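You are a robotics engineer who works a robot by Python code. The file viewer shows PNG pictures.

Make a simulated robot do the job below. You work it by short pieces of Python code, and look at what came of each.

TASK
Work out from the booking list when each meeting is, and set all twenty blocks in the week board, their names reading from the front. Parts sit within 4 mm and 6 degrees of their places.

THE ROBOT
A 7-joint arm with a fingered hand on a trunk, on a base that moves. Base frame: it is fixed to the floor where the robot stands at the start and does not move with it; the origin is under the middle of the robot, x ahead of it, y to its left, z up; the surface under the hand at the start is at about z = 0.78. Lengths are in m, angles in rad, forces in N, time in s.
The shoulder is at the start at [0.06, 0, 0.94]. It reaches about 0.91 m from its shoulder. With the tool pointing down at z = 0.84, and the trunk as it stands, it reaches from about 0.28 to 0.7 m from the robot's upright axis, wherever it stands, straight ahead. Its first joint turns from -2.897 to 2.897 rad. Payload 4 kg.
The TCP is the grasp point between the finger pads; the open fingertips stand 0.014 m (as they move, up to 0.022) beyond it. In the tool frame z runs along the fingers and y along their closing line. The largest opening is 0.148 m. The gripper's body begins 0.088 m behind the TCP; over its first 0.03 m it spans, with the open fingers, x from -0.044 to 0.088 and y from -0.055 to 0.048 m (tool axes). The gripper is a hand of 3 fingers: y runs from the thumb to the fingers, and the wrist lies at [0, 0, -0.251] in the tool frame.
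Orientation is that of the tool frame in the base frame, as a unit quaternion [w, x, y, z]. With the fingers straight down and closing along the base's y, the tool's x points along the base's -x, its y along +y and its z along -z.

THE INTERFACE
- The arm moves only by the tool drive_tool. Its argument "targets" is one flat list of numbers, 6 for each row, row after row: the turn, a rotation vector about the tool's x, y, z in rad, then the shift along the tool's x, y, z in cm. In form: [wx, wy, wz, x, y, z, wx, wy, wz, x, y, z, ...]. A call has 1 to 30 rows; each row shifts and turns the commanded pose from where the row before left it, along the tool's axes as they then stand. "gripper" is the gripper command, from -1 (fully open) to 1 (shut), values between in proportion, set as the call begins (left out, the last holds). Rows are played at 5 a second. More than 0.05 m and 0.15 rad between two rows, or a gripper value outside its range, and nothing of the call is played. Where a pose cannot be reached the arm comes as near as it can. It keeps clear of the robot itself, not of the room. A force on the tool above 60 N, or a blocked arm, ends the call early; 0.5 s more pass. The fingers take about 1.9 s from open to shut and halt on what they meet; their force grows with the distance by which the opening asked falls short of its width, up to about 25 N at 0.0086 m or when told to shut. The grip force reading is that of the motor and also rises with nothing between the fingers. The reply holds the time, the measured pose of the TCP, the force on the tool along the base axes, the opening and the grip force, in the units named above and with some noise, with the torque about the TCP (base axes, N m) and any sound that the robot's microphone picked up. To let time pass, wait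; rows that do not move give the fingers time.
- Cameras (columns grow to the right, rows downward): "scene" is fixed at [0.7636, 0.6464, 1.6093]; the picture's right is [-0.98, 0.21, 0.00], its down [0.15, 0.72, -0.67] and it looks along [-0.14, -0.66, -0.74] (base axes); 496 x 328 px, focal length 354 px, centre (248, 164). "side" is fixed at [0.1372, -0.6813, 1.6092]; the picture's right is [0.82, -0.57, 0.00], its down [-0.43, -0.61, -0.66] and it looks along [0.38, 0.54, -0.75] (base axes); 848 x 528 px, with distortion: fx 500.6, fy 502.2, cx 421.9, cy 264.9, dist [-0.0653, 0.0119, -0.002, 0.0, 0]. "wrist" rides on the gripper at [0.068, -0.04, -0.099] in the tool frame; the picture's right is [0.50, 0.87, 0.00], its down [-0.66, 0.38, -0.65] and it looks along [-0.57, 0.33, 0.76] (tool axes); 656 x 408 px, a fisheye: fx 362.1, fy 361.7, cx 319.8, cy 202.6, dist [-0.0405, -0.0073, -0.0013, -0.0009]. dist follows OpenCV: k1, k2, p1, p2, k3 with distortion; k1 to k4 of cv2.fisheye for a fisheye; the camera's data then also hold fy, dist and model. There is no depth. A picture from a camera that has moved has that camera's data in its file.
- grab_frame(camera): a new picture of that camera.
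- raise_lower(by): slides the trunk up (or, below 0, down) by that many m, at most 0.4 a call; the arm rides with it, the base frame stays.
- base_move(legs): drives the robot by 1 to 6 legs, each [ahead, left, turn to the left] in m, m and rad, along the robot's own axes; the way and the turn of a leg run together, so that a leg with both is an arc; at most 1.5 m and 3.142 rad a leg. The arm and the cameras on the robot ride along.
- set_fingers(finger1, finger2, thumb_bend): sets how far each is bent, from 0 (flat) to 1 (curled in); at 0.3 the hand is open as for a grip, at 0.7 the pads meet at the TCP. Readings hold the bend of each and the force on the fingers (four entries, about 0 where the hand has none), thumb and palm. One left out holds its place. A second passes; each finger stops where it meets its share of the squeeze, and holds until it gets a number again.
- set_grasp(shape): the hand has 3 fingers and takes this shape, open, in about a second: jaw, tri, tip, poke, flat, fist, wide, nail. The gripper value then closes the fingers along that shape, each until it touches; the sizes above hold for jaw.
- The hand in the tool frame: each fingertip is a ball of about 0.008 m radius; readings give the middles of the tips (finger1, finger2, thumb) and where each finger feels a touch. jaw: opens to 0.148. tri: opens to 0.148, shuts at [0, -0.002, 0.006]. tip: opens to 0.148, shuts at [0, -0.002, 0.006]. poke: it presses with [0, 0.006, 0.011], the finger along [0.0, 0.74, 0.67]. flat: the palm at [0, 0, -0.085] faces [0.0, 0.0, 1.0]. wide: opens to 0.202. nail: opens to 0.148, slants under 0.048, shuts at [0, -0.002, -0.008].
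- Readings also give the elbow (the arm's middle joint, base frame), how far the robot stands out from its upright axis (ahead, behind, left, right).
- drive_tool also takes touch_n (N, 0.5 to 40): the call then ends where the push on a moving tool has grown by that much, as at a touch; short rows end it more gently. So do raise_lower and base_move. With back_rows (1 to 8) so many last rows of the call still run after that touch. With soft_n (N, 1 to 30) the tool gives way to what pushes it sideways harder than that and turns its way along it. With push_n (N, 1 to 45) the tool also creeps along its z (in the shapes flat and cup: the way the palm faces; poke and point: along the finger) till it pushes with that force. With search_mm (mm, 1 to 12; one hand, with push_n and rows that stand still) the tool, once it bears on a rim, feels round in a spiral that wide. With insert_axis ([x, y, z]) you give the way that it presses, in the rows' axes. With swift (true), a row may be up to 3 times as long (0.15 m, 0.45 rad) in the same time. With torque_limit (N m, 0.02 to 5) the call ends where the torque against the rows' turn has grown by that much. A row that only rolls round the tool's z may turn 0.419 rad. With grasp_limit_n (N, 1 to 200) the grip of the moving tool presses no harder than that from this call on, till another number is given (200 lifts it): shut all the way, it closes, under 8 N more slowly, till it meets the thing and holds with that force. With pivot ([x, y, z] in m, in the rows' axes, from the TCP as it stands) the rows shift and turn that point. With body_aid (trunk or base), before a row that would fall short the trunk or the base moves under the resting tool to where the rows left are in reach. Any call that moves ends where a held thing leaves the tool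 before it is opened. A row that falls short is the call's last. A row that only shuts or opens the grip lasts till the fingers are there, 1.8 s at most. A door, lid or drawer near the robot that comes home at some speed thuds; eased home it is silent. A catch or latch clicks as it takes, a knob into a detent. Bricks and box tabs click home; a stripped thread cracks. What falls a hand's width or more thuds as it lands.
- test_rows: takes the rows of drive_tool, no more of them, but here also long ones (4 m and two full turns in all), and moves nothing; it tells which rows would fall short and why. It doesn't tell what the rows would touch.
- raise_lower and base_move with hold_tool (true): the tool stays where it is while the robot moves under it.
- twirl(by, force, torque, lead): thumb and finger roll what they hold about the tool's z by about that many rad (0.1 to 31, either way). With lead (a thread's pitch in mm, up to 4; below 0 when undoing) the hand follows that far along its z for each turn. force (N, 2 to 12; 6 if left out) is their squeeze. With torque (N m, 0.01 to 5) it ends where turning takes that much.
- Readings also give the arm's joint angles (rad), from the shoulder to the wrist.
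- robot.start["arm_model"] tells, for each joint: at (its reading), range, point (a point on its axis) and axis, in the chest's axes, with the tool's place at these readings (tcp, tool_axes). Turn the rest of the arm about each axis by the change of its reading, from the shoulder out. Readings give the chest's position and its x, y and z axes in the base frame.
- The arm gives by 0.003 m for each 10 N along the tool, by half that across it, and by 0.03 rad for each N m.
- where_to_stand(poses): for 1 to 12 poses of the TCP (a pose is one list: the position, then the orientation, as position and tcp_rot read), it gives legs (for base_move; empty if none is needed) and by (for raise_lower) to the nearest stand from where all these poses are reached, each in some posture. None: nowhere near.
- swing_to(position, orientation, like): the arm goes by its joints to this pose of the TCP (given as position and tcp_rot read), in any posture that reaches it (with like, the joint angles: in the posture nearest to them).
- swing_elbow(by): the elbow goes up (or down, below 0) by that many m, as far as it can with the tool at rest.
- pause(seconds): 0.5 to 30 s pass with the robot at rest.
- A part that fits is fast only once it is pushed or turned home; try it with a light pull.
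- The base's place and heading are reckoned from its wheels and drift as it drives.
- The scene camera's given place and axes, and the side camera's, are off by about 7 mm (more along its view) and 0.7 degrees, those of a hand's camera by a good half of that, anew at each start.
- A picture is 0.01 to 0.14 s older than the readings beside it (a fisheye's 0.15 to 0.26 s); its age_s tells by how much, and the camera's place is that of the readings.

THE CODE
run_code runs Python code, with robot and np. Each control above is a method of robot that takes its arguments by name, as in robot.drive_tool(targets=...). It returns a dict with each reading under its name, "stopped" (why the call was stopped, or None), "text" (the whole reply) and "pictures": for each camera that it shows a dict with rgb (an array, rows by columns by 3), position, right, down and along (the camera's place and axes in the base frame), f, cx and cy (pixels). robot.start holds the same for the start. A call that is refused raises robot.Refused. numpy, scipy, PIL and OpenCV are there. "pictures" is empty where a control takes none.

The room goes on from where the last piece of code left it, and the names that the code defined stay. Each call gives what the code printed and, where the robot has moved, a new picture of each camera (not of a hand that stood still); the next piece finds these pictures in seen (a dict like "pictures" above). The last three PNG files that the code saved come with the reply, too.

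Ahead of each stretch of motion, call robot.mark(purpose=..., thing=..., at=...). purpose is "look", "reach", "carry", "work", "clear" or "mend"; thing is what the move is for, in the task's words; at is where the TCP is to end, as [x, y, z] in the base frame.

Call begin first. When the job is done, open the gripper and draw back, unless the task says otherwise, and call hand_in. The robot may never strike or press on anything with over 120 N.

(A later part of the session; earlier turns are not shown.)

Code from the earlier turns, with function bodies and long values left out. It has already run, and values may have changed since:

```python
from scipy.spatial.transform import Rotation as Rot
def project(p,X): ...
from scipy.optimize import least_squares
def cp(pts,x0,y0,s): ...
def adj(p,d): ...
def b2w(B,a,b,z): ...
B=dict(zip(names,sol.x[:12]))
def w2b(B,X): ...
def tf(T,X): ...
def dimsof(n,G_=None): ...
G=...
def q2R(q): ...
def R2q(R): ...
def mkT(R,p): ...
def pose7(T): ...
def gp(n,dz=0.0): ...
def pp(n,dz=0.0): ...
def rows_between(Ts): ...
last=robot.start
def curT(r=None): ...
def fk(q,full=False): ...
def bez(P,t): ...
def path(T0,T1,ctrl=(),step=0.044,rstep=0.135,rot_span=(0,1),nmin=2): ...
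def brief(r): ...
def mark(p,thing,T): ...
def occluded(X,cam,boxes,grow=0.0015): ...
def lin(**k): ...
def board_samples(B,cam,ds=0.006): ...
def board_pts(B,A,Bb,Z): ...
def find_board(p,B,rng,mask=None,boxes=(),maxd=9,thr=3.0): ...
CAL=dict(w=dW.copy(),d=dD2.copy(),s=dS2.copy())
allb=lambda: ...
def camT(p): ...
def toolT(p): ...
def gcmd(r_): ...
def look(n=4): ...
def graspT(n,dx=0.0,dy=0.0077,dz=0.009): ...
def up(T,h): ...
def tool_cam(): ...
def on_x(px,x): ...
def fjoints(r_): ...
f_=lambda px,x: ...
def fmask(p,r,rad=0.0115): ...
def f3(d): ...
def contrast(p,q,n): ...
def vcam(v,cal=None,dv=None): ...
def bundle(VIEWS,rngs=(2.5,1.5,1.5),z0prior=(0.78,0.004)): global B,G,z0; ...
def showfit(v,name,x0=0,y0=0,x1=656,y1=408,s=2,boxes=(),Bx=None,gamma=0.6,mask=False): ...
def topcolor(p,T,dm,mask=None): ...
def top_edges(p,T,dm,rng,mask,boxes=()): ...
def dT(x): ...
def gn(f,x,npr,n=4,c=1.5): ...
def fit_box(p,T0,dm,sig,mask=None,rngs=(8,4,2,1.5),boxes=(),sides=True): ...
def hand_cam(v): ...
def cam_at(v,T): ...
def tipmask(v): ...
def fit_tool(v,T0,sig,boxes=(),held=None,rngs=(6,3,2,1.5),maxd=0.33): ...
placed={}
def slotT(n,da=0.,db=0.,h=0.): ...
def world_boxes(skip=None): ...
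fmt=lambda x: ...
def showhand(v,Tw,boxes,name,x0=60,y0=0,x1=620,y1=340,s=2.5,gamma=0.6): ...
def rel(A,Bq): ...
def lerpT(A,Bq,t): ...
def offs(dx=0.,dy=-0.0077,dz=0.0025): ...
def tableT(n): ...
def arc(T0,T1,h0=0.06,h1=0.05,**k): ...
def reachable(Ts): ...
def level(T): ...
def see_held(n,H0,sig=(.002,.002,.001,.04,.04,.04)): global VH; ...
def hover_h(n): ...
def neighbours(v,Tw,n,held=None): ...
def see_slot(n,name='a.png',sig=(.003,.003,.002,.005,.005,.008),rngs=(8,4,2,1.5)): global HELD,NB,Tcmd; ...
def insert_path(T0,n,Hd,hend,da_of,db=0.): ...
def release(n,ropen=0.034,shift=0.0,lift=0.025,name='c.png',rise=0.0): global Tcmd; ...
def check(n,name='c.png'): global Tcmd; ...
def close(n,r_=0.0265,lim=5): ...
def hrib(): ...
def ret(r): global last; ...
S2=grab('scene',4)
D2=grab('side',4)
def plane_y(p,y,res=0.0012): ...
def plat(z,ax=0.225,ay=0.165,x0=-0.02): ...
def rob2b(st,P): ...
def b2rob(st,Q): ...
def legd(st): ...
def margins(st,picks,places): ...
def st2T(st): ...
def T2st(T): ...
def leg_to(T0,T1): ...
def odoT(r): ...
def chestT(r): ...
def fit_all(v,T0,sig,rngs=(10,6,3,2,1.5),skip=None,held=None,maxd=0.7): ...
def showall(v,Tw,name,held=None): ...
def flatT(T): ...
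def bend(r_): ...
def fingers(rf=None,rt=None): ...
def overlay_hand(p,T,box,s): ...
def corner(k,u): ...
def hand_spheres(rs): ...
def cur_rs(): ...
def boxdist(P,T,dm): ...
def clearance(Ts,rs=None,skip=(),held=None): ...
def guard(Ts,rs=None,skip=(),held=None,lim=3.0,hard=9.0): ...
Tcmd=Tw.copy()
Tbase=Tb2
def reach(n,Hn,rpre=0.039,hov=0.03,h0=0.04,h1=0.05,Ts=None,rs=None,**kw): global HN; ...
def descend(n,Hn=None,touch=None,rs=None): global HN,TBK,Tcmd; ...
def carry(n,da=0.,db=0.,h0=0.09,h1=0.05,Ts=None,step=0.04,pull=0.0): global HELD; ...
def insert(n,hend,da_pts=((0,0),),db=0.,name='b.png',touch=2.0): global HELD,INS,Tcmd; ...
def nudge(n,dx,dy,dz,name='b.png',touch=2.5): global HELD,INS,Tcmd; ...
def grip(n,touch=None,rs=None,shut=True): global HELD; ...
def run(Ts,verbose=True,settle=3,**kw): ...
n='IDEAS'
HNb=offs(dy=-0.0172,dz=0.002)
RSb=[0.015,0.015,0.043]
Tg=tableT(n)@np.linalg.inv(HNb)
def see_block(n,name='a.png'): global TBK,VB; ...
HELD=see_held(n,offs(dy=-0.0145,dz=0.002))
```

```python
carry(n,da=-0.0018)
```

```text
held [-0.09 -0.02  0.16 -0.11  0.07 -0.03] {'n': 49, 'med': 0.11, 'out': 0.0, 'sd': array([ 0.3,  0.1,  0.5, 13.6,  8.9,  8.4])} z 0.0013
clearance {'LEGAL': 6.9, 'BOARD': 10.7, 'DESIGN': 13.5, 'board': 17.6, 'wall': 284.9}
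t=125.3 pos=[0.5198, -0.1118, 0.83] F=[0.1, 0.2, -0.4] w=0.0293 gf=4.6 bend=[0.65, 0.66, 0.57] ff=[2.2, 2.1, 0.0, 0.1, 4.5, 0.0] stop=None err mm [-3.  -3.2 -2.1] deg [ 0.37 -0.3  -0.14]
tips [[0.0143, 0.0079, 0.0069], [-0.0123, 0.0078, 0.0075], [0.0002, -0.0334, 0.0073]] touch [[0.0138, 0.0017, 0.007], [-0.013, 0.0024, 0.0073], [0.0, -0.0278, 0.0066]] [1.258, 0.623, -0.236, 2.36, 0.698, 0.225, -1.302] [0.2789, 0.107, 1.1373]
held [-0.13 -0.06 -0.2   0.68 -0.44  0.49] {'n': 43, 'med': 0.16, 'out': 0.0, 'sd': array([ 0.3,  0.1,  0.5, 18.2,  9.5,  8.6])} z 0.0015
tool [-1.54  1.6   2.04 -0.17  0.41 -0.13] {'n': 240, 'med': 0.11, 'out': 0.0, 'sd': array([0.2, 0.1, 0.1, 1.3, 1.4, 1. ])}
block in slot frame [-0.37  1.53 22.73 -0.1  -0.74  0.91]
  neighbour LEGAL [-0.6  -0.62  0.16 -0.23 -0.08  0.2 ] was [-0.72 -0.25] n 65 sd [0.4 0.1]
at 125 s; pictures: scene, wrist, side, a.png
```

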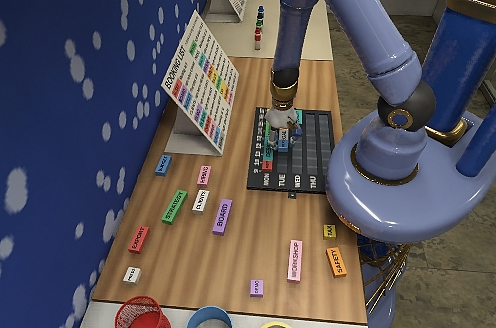

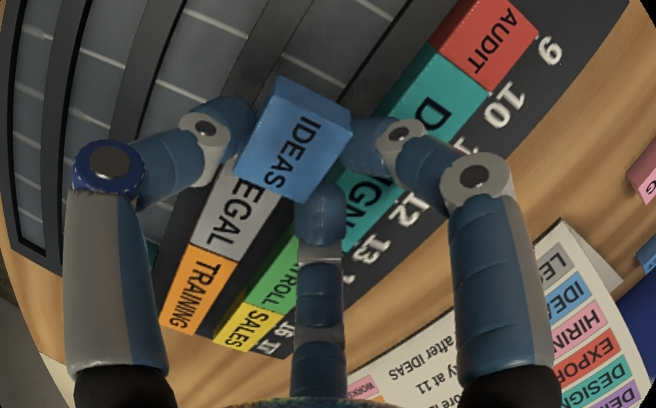

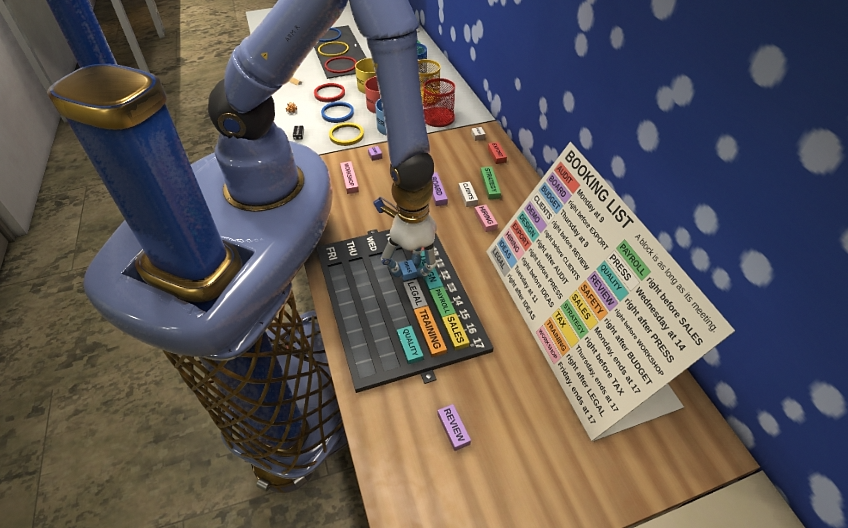

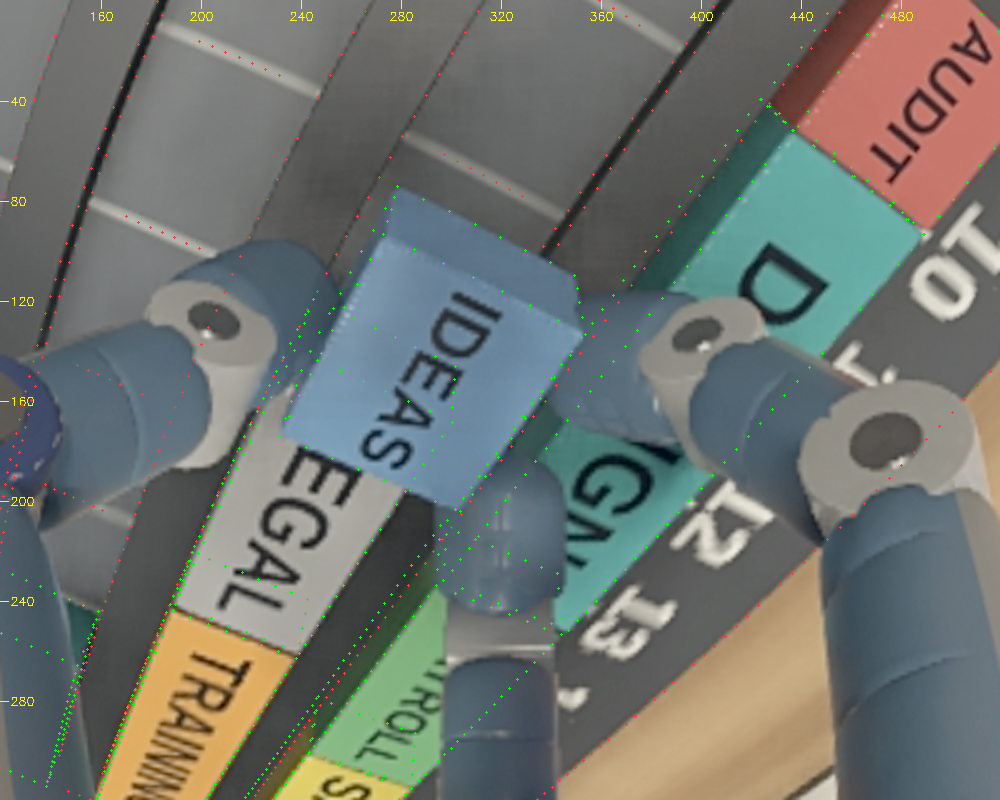

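```python
insert(n,0.0035,[(16,-1.6),(8,1.3)],db=0.0)
```

```text
t=128.0 pos=[0.5163, -0.1152, 0.8114] F=[0.1, 0.2, 0.6] w=0.0295 gf=3.7 bend=[0.65, 0.66, 0.56] ff=[1.8, 2.9, 0.0, 0.0, 3.7, 0.1] stop=None err mm [-5.6 -3.3  0.5] deg [-0.2   0.07 -0.09]
touch [[0.0143, 0.0014, 0.006], [-0.0127, 0.0037, 0.0087], [-0.0002, -0.0281, 0.0056]]
held [-0.1  -0.46  0.01  0.1   0.7   0.2 ] {'n': 32, 'med': 0.11, 'out': 0.0, 'sd': array([ 0.4,  0.2,  0.7, 20.2, 13.2,  8.6])}
tool [-0.61  0.14  0.57  0.13 -0.28 -0.1 ] {'n': 198, 'med': 0.11, 'out': 0.0, 'sd': array([0.2, 0.1, 0.1, 1.2, 1.1, 1.1])}
block in slot frame [ 1.84 -0.33  2.95 -0.03  0.43  0.31]
at 128 s; pictures: scene, wrist, side, b.png
```

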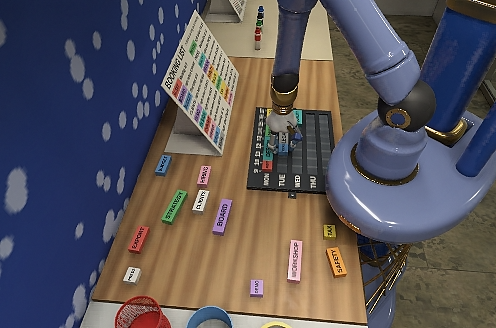

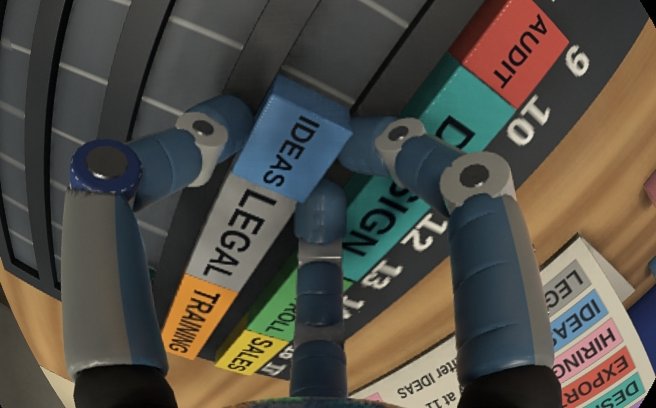

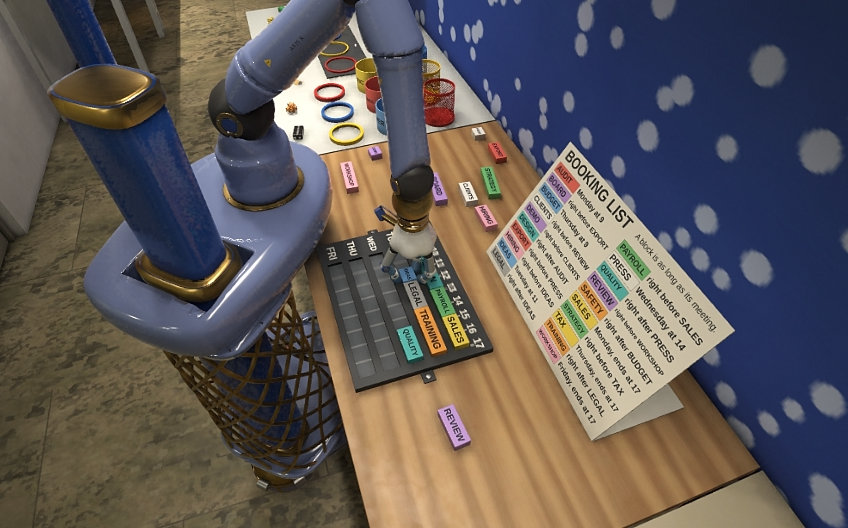

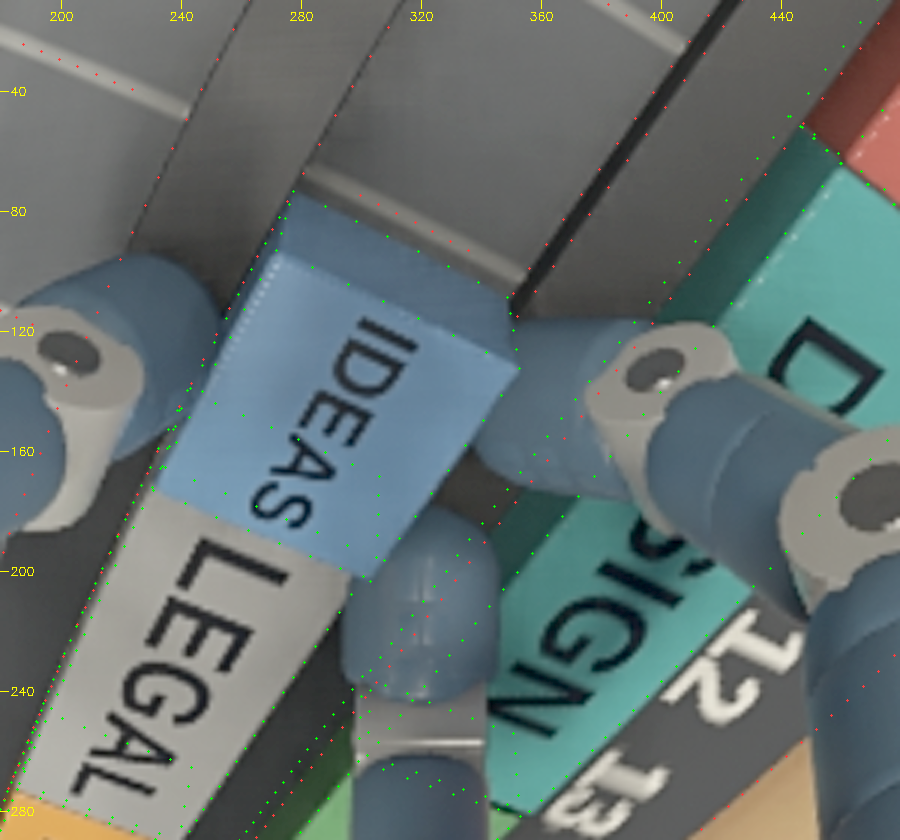

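```python
mark('clear',n+' block',up(Tcmd,0.025))
r=fingers(0.0175,0.043)
v=look(); H,x,info=fit_box(hand_cam(v),HELD,dimsof(n),[.002,.002,.003,.08,.06,.04],tipmask(v),sides=False,rngs=(10,6,3,2,1.5)); print(fmt(x),info,rel(slotT(n),Tcmd@H))
showhand(v,Tcmd,world_boxes(n)+[(Tcmd@H,dimsof(n))],'a.png',180,10,480,290,3)
```

```text
t=129.3 pos=[0.5159, -0.1153, 0.8118] F=[-0.8, -0.6, 1.9] w=0.0397 gf=1.5 bend=[0.65, 0.65, 0.51] ff=[0.9, 2.1, 0.0, 0.0, 0.0, 0.0] stop=None [0.2777, 0.1087, 0.544] [0.2788, 0.1071, 1.1374] [0.261, 0.33, 0.322, 0.371] [1.339, 0.682, -0.162, 2.342, 0.726, 0.175, -1.337]
tips [[0.0147, 0.009, 0.0072], [-0.0148, 0.0094, 0.0071], [-0.0008, -0.0433, 0.0062]] touch [[0.0182, 0.017, 0.0054], [-0.0186, 0.0129, 0.0082], None]
[-1.16 -0.53 -2.04  3.58 -0.01 -0.03] {'n': 44, 'med': 0.11, 'out': 0.0, 'sd': array([ 0.4,  0.1,  0.7, 25.3, 15.6,  8.2])} [ 0.66 -0.87  0.91  3.54  0.43  0.26]
at 129 s; pictures: scene, wrist, side, a.png
```

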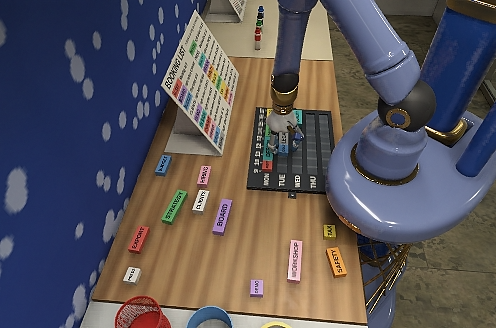

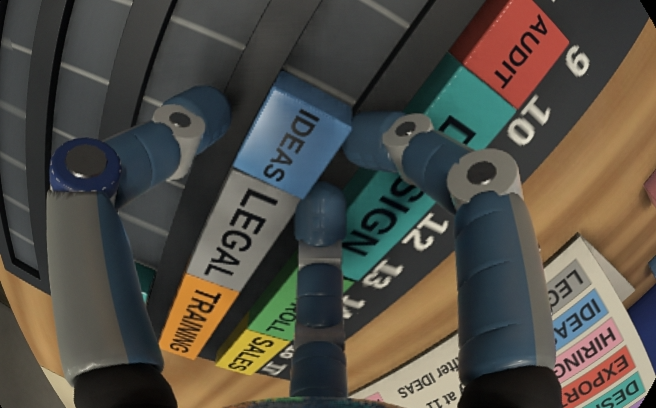

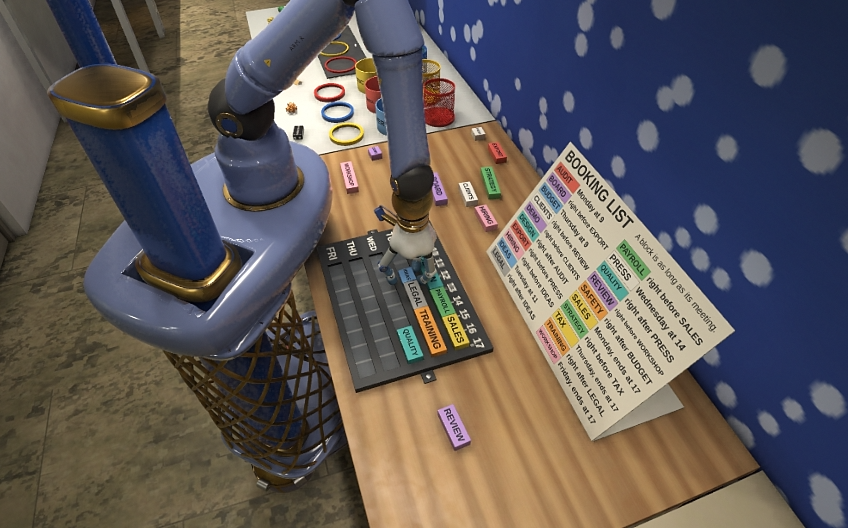

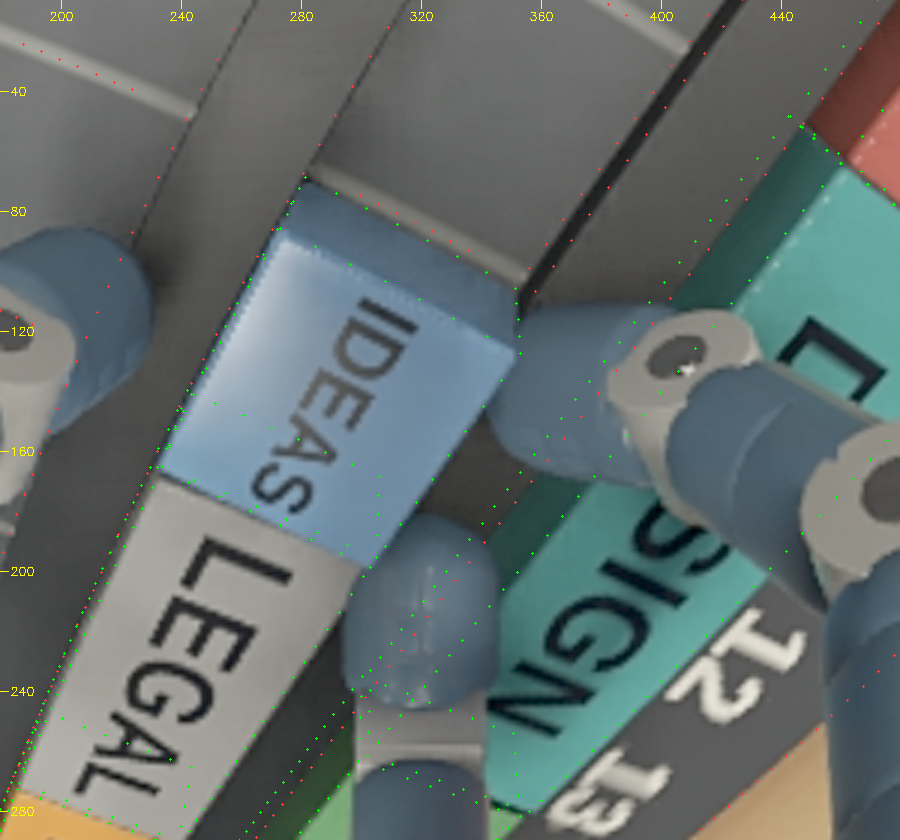

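```python
def lift(n,h=0.025,name='c.png'):
    Tl=up(Tcmd,h); mark('clear',n+' block',Tl); run([Tcmd,up(Tcmd,0.0015)]+path(up(Tcmd,0.0015),Tl,step=0.012)[1:]); check(n,name)
lift(n)
```

```text
t=130.4 pos=[0.5177, -0.1135, 0.8207] F=[-0.5, -0.1, -0.5] w=0.0401 gf=0.0 bend=[0.64, 0.65, 0.51] ff=[0.0, 0.1, 0.0, 0.0, 0.0, 0.0] stop=stopped in row 4: the held thing left the tool; the commanded pose is now the measured one err mm [ -4.2  -1.  -14.6] deg [-0.02  0.12 -0.03]
tool [ 3.11  3.79  0.63 -0.05  0.12 -0.  ] {'n': 207, 'med': 0.15, 'out': 0.0, 'sd': array([0.2, 0.1, 0.1, 1.2, 1.2, 1.1])}
PLACED IDEAS [ 0.95 -0.47  0.39 -0.77  0.64 -0.09] {'n': 47, 'med': 0.12, 'out': 0.0, 'sd': array([ 0.5,  0.1,  0.9, 23.9, 17.6,  8.1])}
  if flat [ 1.15 -0.42 -0.02 -0.    0.01 -0.03] 0.12 0.0
  neighbour LEGAL [-0.72 -0.59  0.18 -0.23 -0.07  0.02] was [-0.72 -0.25] n 61 sd [1.  0.1]
at 130 s; pictures: scene, wrist, side, c.png
```

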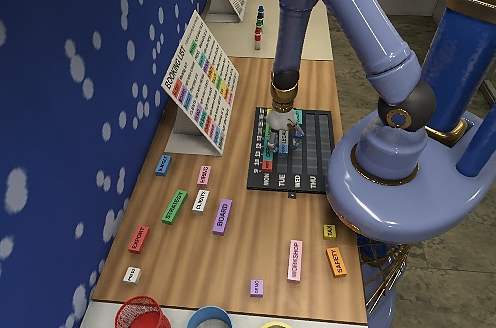

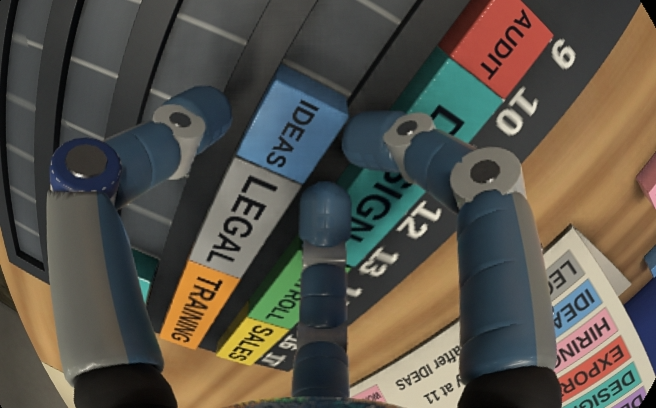

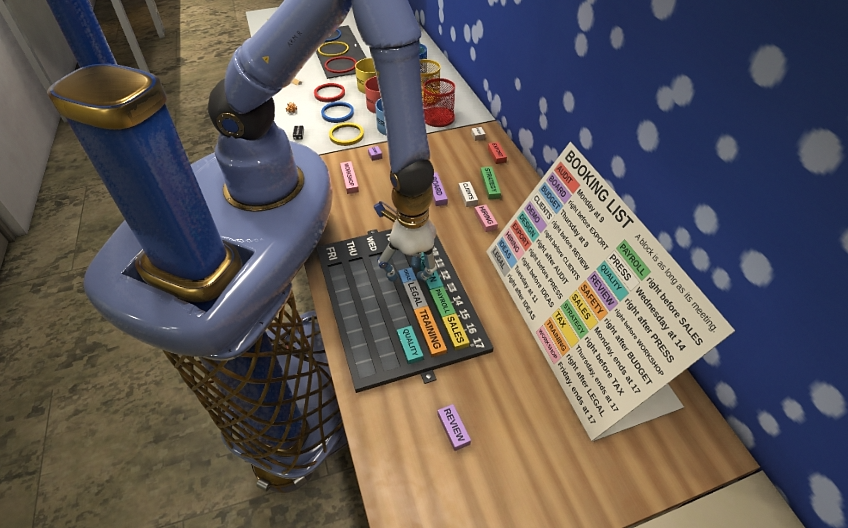

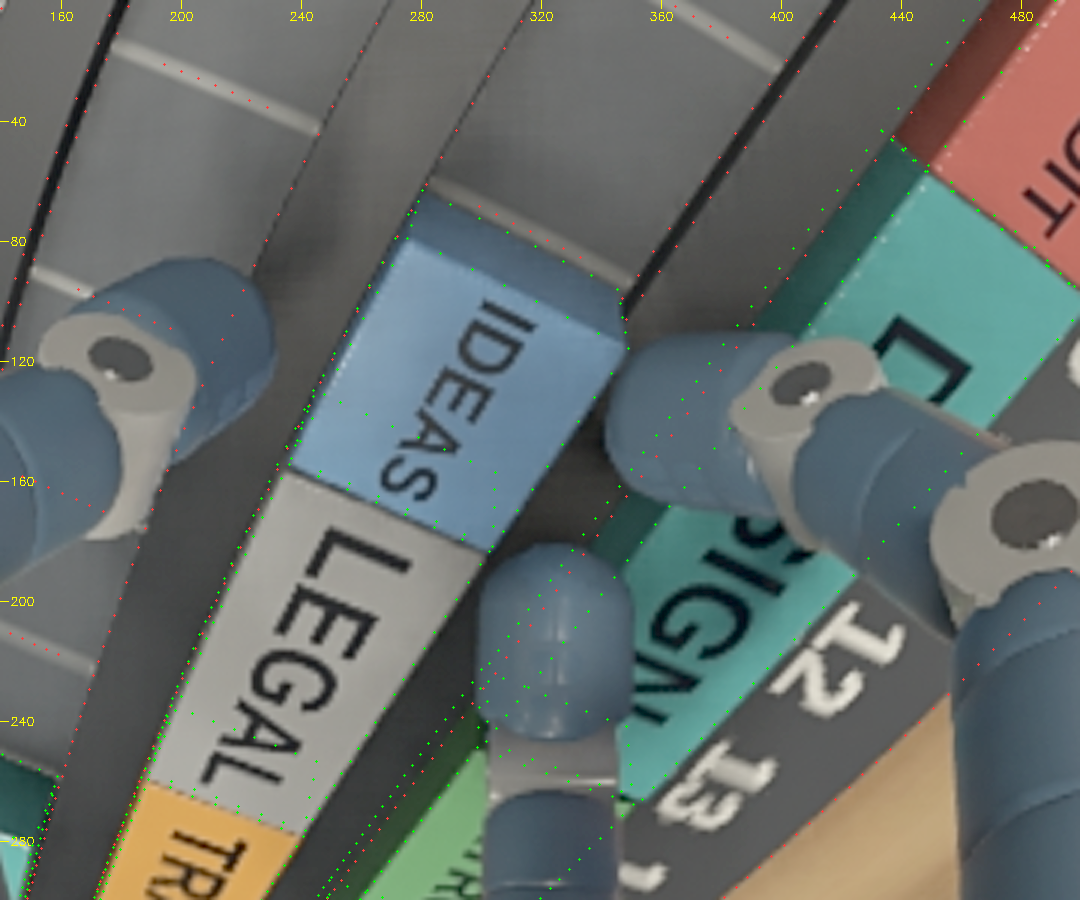

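```python
placed['LEGAL']=slotT('LEGAL',0.0005,0.0005)
Dc=adj(D2,CAL['d']); Sc=adj(S2,CAL['s'])
pd_=cp([(585,400),(806,398),(700,338),(695,463),(620,355),(775,357),(615,442),(778,441)],340,30,7); ps_=cp([(150,370),(175,295),(230,240),(310,214),(380,235),(418,290),(432,360)],90,260,6)
def fr(x):
    t=np.linspace(0,2*np.pi,1500); C=b2w(B,x[0]+x[3]*np.cos(t),x[1]+x[3]*np.sin(t),x[2]); r=[]
    for p,q in((Dc,pd_),(Sc,ps_)):
        uv=project(p,C); c=uv.mean(0)
        for k in q:
            d=np.linalg.norm(uv-k,axis=1); j=d.argmin(); r.append(d[j]*np.sign(np.linalg.norm(k-c)-np.linalg.norm(uv[j]-c)))
    return r
s_=least_squares(fr,[-0.486,-0.218,0.88,0.05],x_scale=0.01,diff_step=1e-3); print(s_.x.round(4),np.round(s_.fun,1))
def tilt(H,rx=0,ry=0):
    """block in the tool frame when the hand leans: ry>0 lifts the camera side, rx>0 leans the wrist to the front"""
    Tt=np.linalg.inv(H); Tt[:3,:3]=Rot.from_rotvec(np.radians([rx,ry,0])).as_matrix()@Tt[:3,:3]; return np.linalg.inv(Tt)
n='PRESS'; sh=rob2b(T2st(Tbase),[0.06,0])[0]
for nm,H,rs in [('ends',offs(dy=0.0135,dz=0.002),[0.036]*3),('ends 2',tilt(offs(dy=0.0135,dz=0.0015),0,2),[0.036]*3),('b',HNb,RSb),('b tilt',tilt(offs(dy=-0.0172,dz=0.002),3,4),RSb)]:
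    Tg=tableT(n)@np.linalg.inv(H); w=w2b(B,tf(Tg,[0,0,-0.251]))
    print(nm,'cam',w2b(B,tf(Tg,[0.072,-0.042,-0.107])).round(3),'wrist',w.round(3),np.linalg.norm(w[:2]-sh).round(3),clearance([Tg,Tg],rs),robot.test_rows(targets=rows_between([Tcmd,up(Tcmd,0.05),up(Tg,0.03),Tg]))['text'][:90])
```

```text
[-0.4845 -0.217   0.8821  0.0463] [-0.4 -0.5  0.6  0.8  0.1  0.3  0.3 -0.  -0.6  0.2  0.5  0.3 -0.3 -0.9
  0.8]
ends cam [-0.434 -0.241  0.908] wrist [-0.36  -0.278  1.052] 0.634 {'PRESS': 4.6, 'redcup': 7.1, 'EXPORT': 14.7, 'wall': 53.6} every row is in reach
fingertips at the last pose, as now bent (base frame): [[0.974, 0.23
ends 2 cam [-0.43  -0.241  0.909] wrist [-0.351 -0.278  1.051] 0.63 {'PRESS': 4.4, 'redcup': 9.9, 'EXPORT': 13.7, 'wall': 53.8} every row is in reach
fingertips at the last pose, as now bent (base frame): [[0.974, 0.23
b cam [-0.432 -0.272  0.908] wrist [-0.358 -0.309  1.052] 0.662 {'PRESS': 0.9, 'redcup': 16.7, 'wall': 23.0, 'EXPORT': 27.9} would fall short: row 3 (row 3: the arm is stretched; short by 0.01 m and 0.0 rad; the las
b tilt cam [-0.425 -0.266  0.91 ] wrist [-0.341 -0.295  1.051] 0.642 {'PRESS': 1.2, 'redcup': 19.4, 'EXPORT': 25.6, 'wall': 29.2} every row is in reach
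fingertips at the last pose, as now bent (base frame): [[1.003, 0.22
at 130 s; pictures: scene, wrist, side
```

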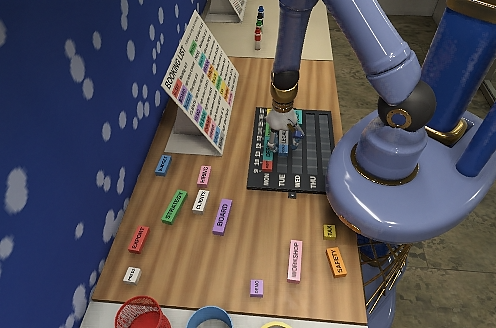

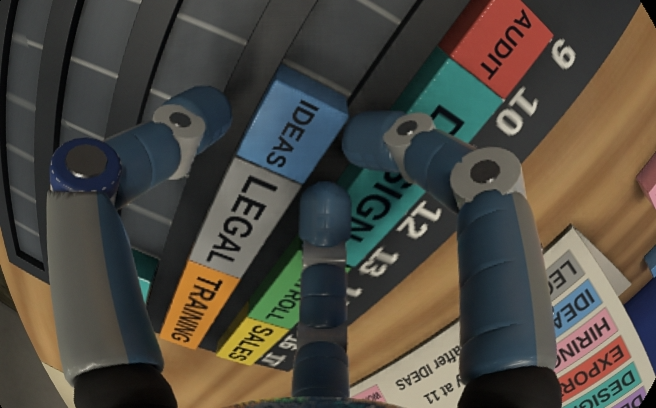

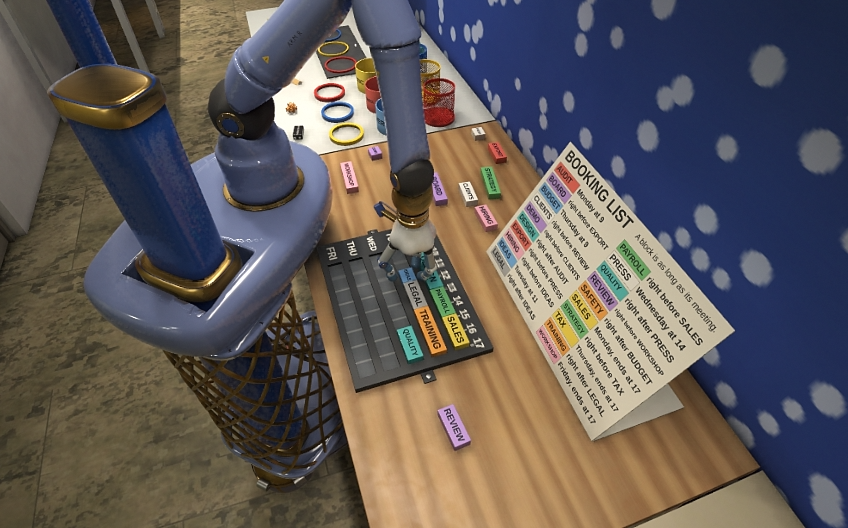

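```python
def hrib():
    tips=tf(np.linalg.inv(HELD),np.array(last['fingertips'])); return max(0.0008,float(-tips[:,2].min())+0.009-(G['H']-B['dep'])-0.0002)
HN=tilt(offs(dy=-0.0168,dz=0.0013),3,4); HELD=None
Th=up(tableT(n)@np.linalg.inv(HN),0.03); T1=up(Tcmd,0.006); eb=b2w(B,0,1,0)-b2w(B,0,0,0); ea=b2w(B,1,0,0)-b2w(B,0,0,0)
Ts=[Tcmd]+path(T1,Th,ctrl=[T1[:3,3]+[0,0,0.08],Th[:3,3]+[0,0,0.04]+0.05*eb+0.04*ea],rot_span=(0.1,0.8),step=0.036)
def guard(Ts,rs=None,skip=(),held=None,lim=3.0,hard=9.0):
    c=clearance(Ts,rs,skip,held); c0=clearance([Ts[0],Ts[0]],rs,skip,held); print('clearance',c)
    bad={k:d for k,d in c.items() if d<(hard if k in('wall','list','redcup','bluecup','platform') else min(lim,c0.get(k,99)-0.01))}
    if bad: raise RuntimeError('too close %s'%bad)
    reachable(Ts)
print(len(Ts)); reach(n,HN,rpre=None,Ts=Ts); print(last['joint angles'])
```

```text
21
at grasp [-0.3577 -0.3086  0.7998] {'PRESS': 1.4, 'redcup': 18.7, 'EXPORT': 24.7, 'wall': 29.5}
clearance {'IDEAS': 4.1, 'LEGAL': 4.3, 'DESIGN': 5.4, 'board': 13.4, 'PRESS': 16.7, 'PAYROLL': 25.7, 'wall': 29.5}
t=135.0 pos=[0.987, 0.216, 0.8312] F=[0.5, -0.6, -0.3] w=0.0402 gf=0.1 bend=[0.64, 0.65, 0.51] ff=[0.1, 0.1, 0.0, 0.0, 0.0, 0.0] stop=None err mm [-5.5 -3.2  1.4] deg [-0.27 -0.11 -0.12]
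seen PRESS [ 0.04  1.12 -0.85 -0.03 -0.01 -0.69] {'n': 71, 'med': 0.11, 'out': 0.0, 'sd': array([0.2, 0.1, 0.5, 4.8, 4.6, 7. ])}
[0.284, 1.351, -0.476, 0.705, 0.562, 1.094, 0.265]
at 135 s; pictures: scene, wrist, side, a.png
```

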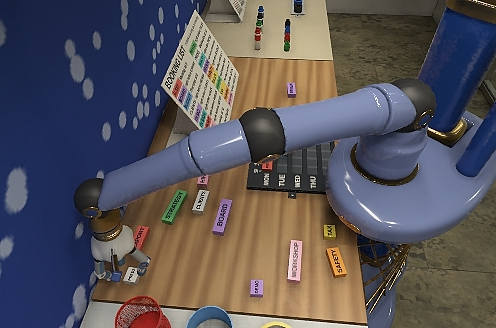

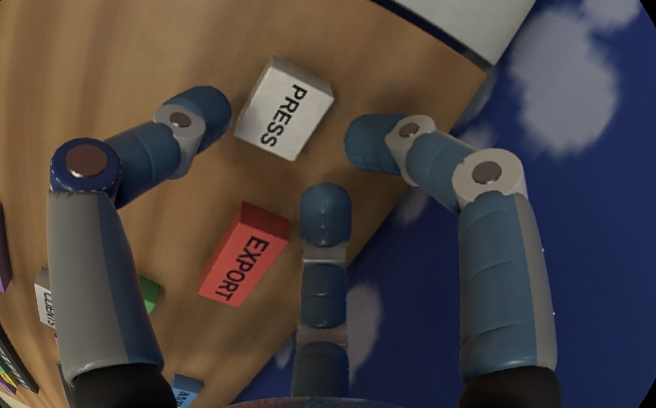

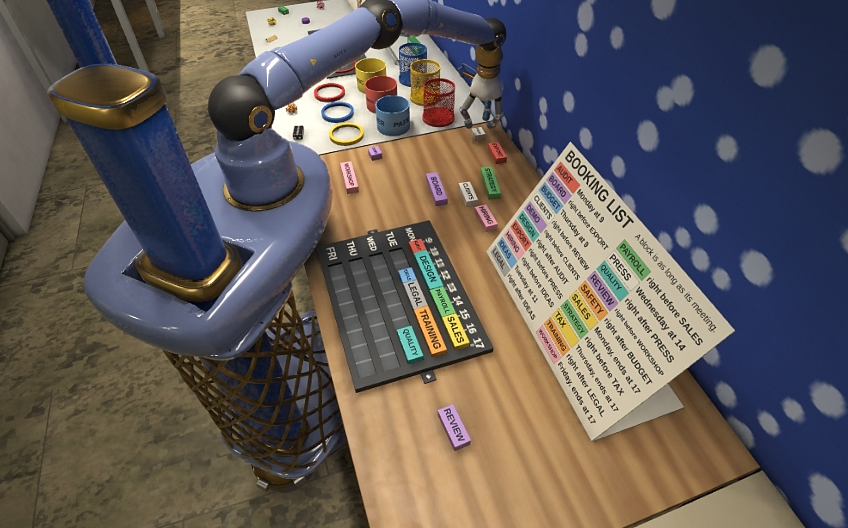

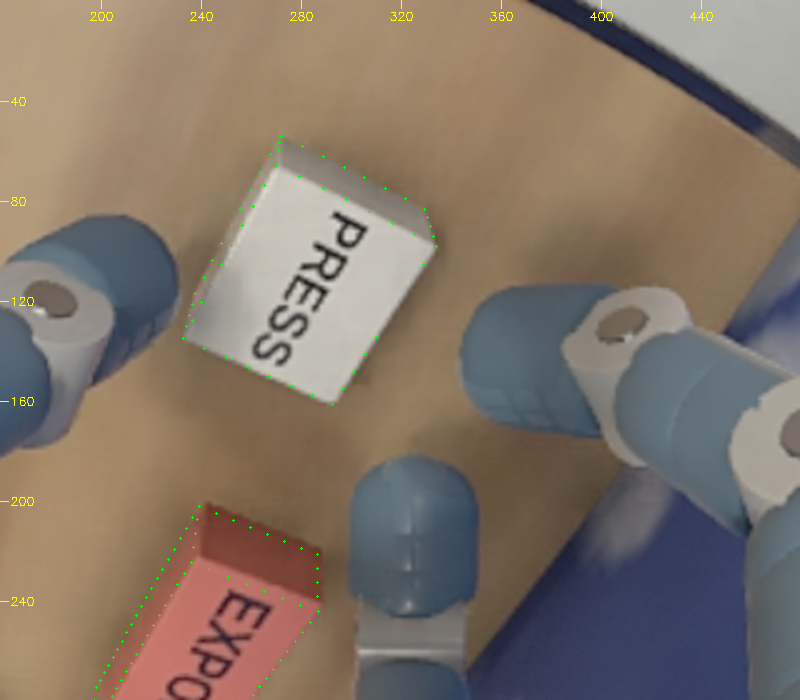

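```python
grip(n,touch=3.0,shut=False)
r=fingers(0.013,0.033)
HELD=see_held(n,tilt(offs(dy=-0.0148,dz=0.0013),3,4))
showhand(VH,Tcmd,[(Tcmd@HELD,dimsof(n))],'a.png',160,40,440,280,3.5)
```

```text
clearance {'redcup': 18.9, 'EXPORT': 24.3, 'wall': 28.7}
t=137.4 pos=[0.9889, 0.2144, 0.7989] F=[-0.7, -0.2, 0.2] w=0.0402 gf=0.1 bend=[0.64, 0.65, 0.51] ff=[0.0, 0.1, 0.0, 0.0, 0.0, 0.1] stop=None err mm [-3.6 -4.6 -0.9] deg [-0.18 -0.18 -0.06]
before closing [ 1.09 -1.09  1.39 -0.03 -0.05 -0.3 ] {'n': 73, 'med': 0.12, 'out': 0.0, 'sd': array([0.2, 0.1, 0.3, 5.2, 4.8, 5.2])}
t=138.7 pos=[0.989, 0.2145, 0.7991] F=[0.5, 1.0, -0.4] w=0.0302 gf=4.0 bend=[0.66, 0.67, 0.56] ff=[1.9, 2.0, 0.0, 0.1, 3.9, 0.1] stop=None [0.2777, 0.1087, 0.544] [0.279, 0.1072, 1.1374] [0.719, 0.33, 0.322, 0.332] [0.304, 1.436, -0.468, 0.623, 0.564, 1.08, 0.291]
tips [[0.0131, 0.0089, 0.0076], [-0.0113, 0.0077, 0.006], [0.0004, -0.0343, 0.0066]] touch [[0.0126, 0.0026, 0.006], [-0.0118, 0.0015, 0.0062], [0.0004, -0.0285, 0.0072]]
held [ 1.55  1.28  1.02 -0.51 -0.41 -1.35] {'n': 49, 'med': 0.1, 'out': 0.0, 'sd': array([ 0.2,  0.1,  0.5, 16. ,  9.1,  8.9])} z -0.0005
at 139 s; pictures: scene, wrist, side, a.png
```

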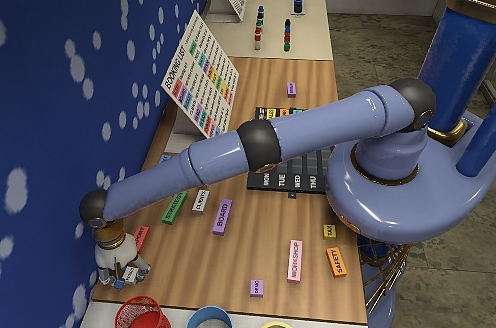

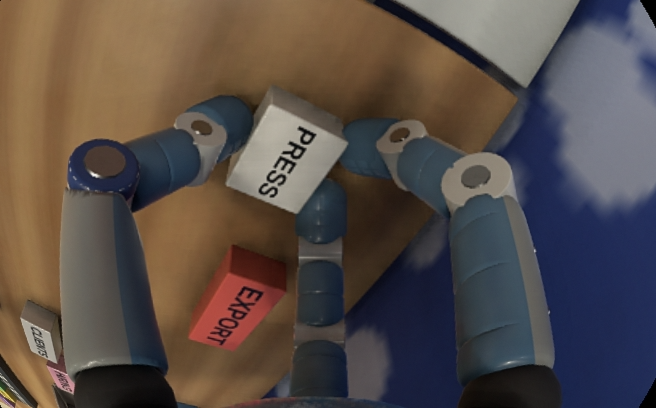

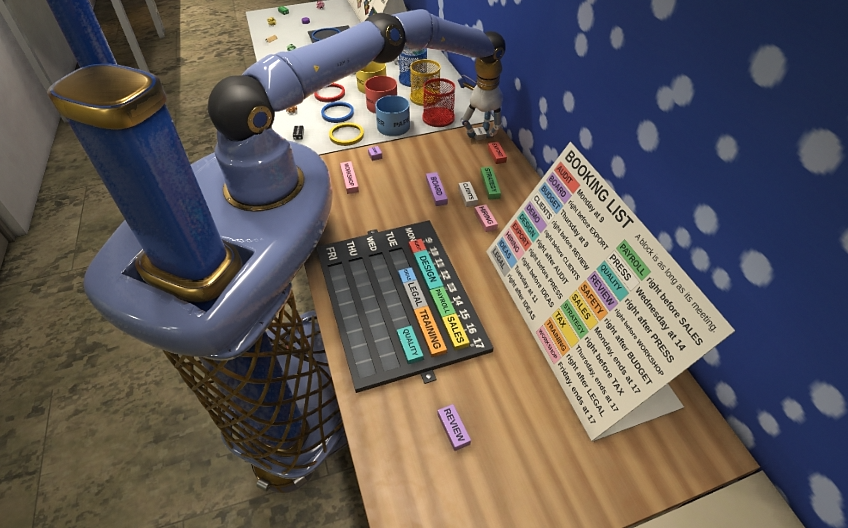

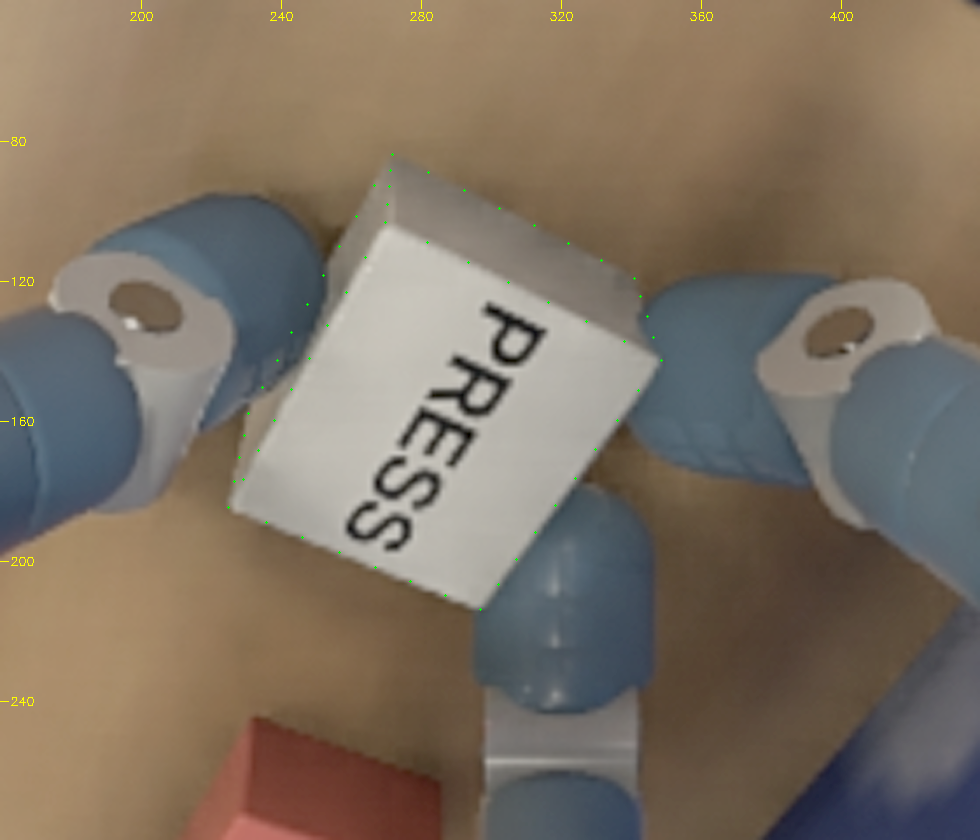

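```python
TILTED=True
Tp=slotT(n,-0.0018,0,0.025)@np.linalg.inv(HELD)
Ts=path(Tcmd,Tp,ctrl=[Tcmd[:3,3]+[0,0,0.11]+0.015*ea,Tp[:3,3]+[0,0,0.05]],rot_span=(0.1,0.9),step=0.036); print(len(Ts))
carry(n,da=-0.0018,Ts=Ts); print(hrib())
```

```text
24
held [-0.08 -0.02  0.17 -0.14  0.09 -0.09] {'n': 48, 'med': 0.1, 'out': 0.0, 'sd': array([ 0.2,  0.1,  0.5, 15.9,  9.2,  8.9])} z -0.0007
clearance {'QUALITY': 7.0, 'TRAINING': 12.4, 'LEGAL': 14.0, 'board': 18.2, 'redcup': 22.0, 'EXPORT': 22.4, 'wall': 29.7}
t=144.0 pos=[0.4443, -0.196, 0.8293] F=[0.3, 0.2, 0.5] w=0.0299 gf=3.7 bend=[0.65, 0.67, 0.56] ff=[2.1, 2.2, 0.0, 0.2, 3.9, 0.0] stop=None err mm [-4.9 -0.2 -2. ] deg [-0.36 -0.26 -0.14]
tips [[0.0141, 0.008, 0.0068], [-0.0113, 0.0069, 0.0051], [-0.0005, -0.0354, 0.0058]] touch [[0.0139, 0.002, 0.0059], [-0.012, 0.0007, 0.0065], [0.0004, -0.0295, 0.007]] [1.628, 0.681, -0.255, 2.203, 0.719, 0.391, -1.702] [0.2783, 0.1065, 1.1374]
held [-0.33 -0.15  0.03  0.43 -2.27  0.09] {'n': 52, 'med': 0.12, 'out': 0.0, 'sd': array([ 0.2,  0.1,  0.5, 14.3,  9.3,  7.8])} z -0.0007
tool [ 1.2  -0.26  2.04 -0.32 -0.31 -0.08] {'n': 146, 'med': 0.12, 'out': 0.0, 'sd': array([0.2, 0.1, 0.1, 1.4, 1.7, 1.6])}
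block in slot frame [-3.55 -0.34 23.18  0.63 -2.48  0.03]
  neighbour QUALITY [-0.32 -0.49  0.15  0.01 -0.03  0.17] was [-0.61 -0.38] n 74 sd [0.4 0.1]
0.005066845833477054
at 144 s; pictures: scene, wrist, side, a.png
```

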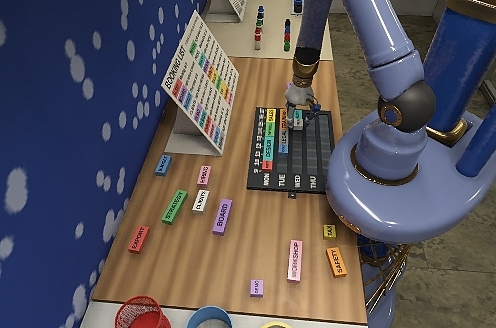

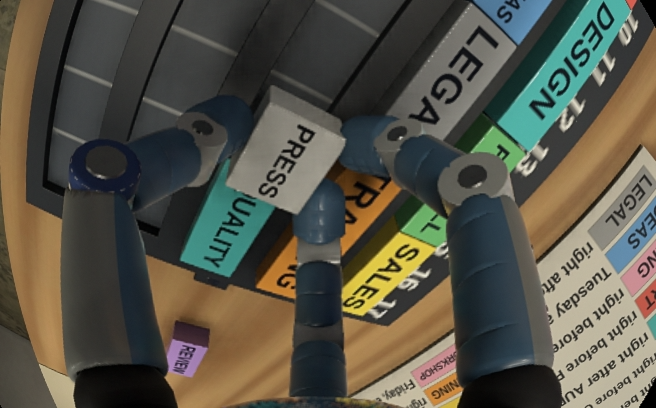

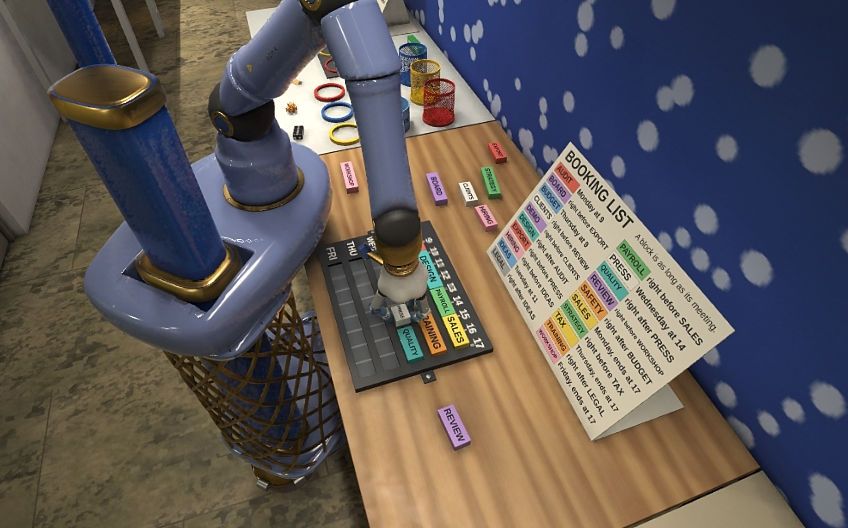

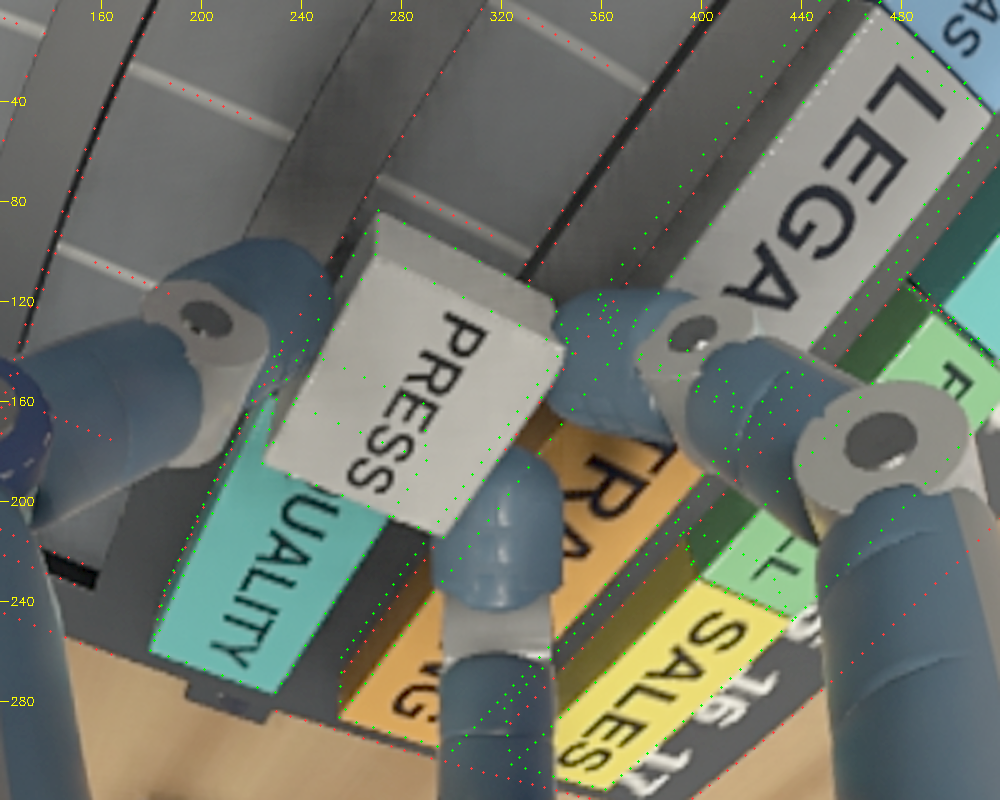

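```python
insert(n,0.0046,[(16,-2.0),(9,1.0)],db=0.0)
```

```text
t=146.3 pos=[0.4425, -0.2015, 0.8122] F=[1.3, 0.7, -0.3] w=0.0295 gf=3.3 bend=[0.67, 0.67, 0.56] ff=[1.1, 2.3, 0.0, 0.0, 3.4, 0.1] stop=stopped in row 9: the force on the tool changed by as much as was asked; the commanded pose now lies on the row's line, as far along as the tool got err mm [-6.  -2.6  1.5] deg [ 0.11  0.22 -0.2 ]
touch [[0.0119, 0.0018, 0.006], [-0.0117, 0.0023, 0.0059], [-0.0005, -0.0308, 0.0067]]
held [-0.29 -0.13  0.02  0.47 -0.35  0.08] {'n': 34, 'med': 0.11, 'out': 0.0, 'sd': array([ 0.4,  0.2,  0.9, 22.9, 18.1,  8.5])}
tool [-0.79  0.16  0.83  0.27 -0.07  0.06] {'n': 136, 'med': 0.11, 'out': 0.01, 'sd': array([0.2, 0.1, 0.1, 1.3, 1.7, 1.5])}
block in slot frame [ 1.39  0.1   5.72  0.19 -0.42  0.05]
at 146 s; pictures: scene, wrist, side, b.png
```

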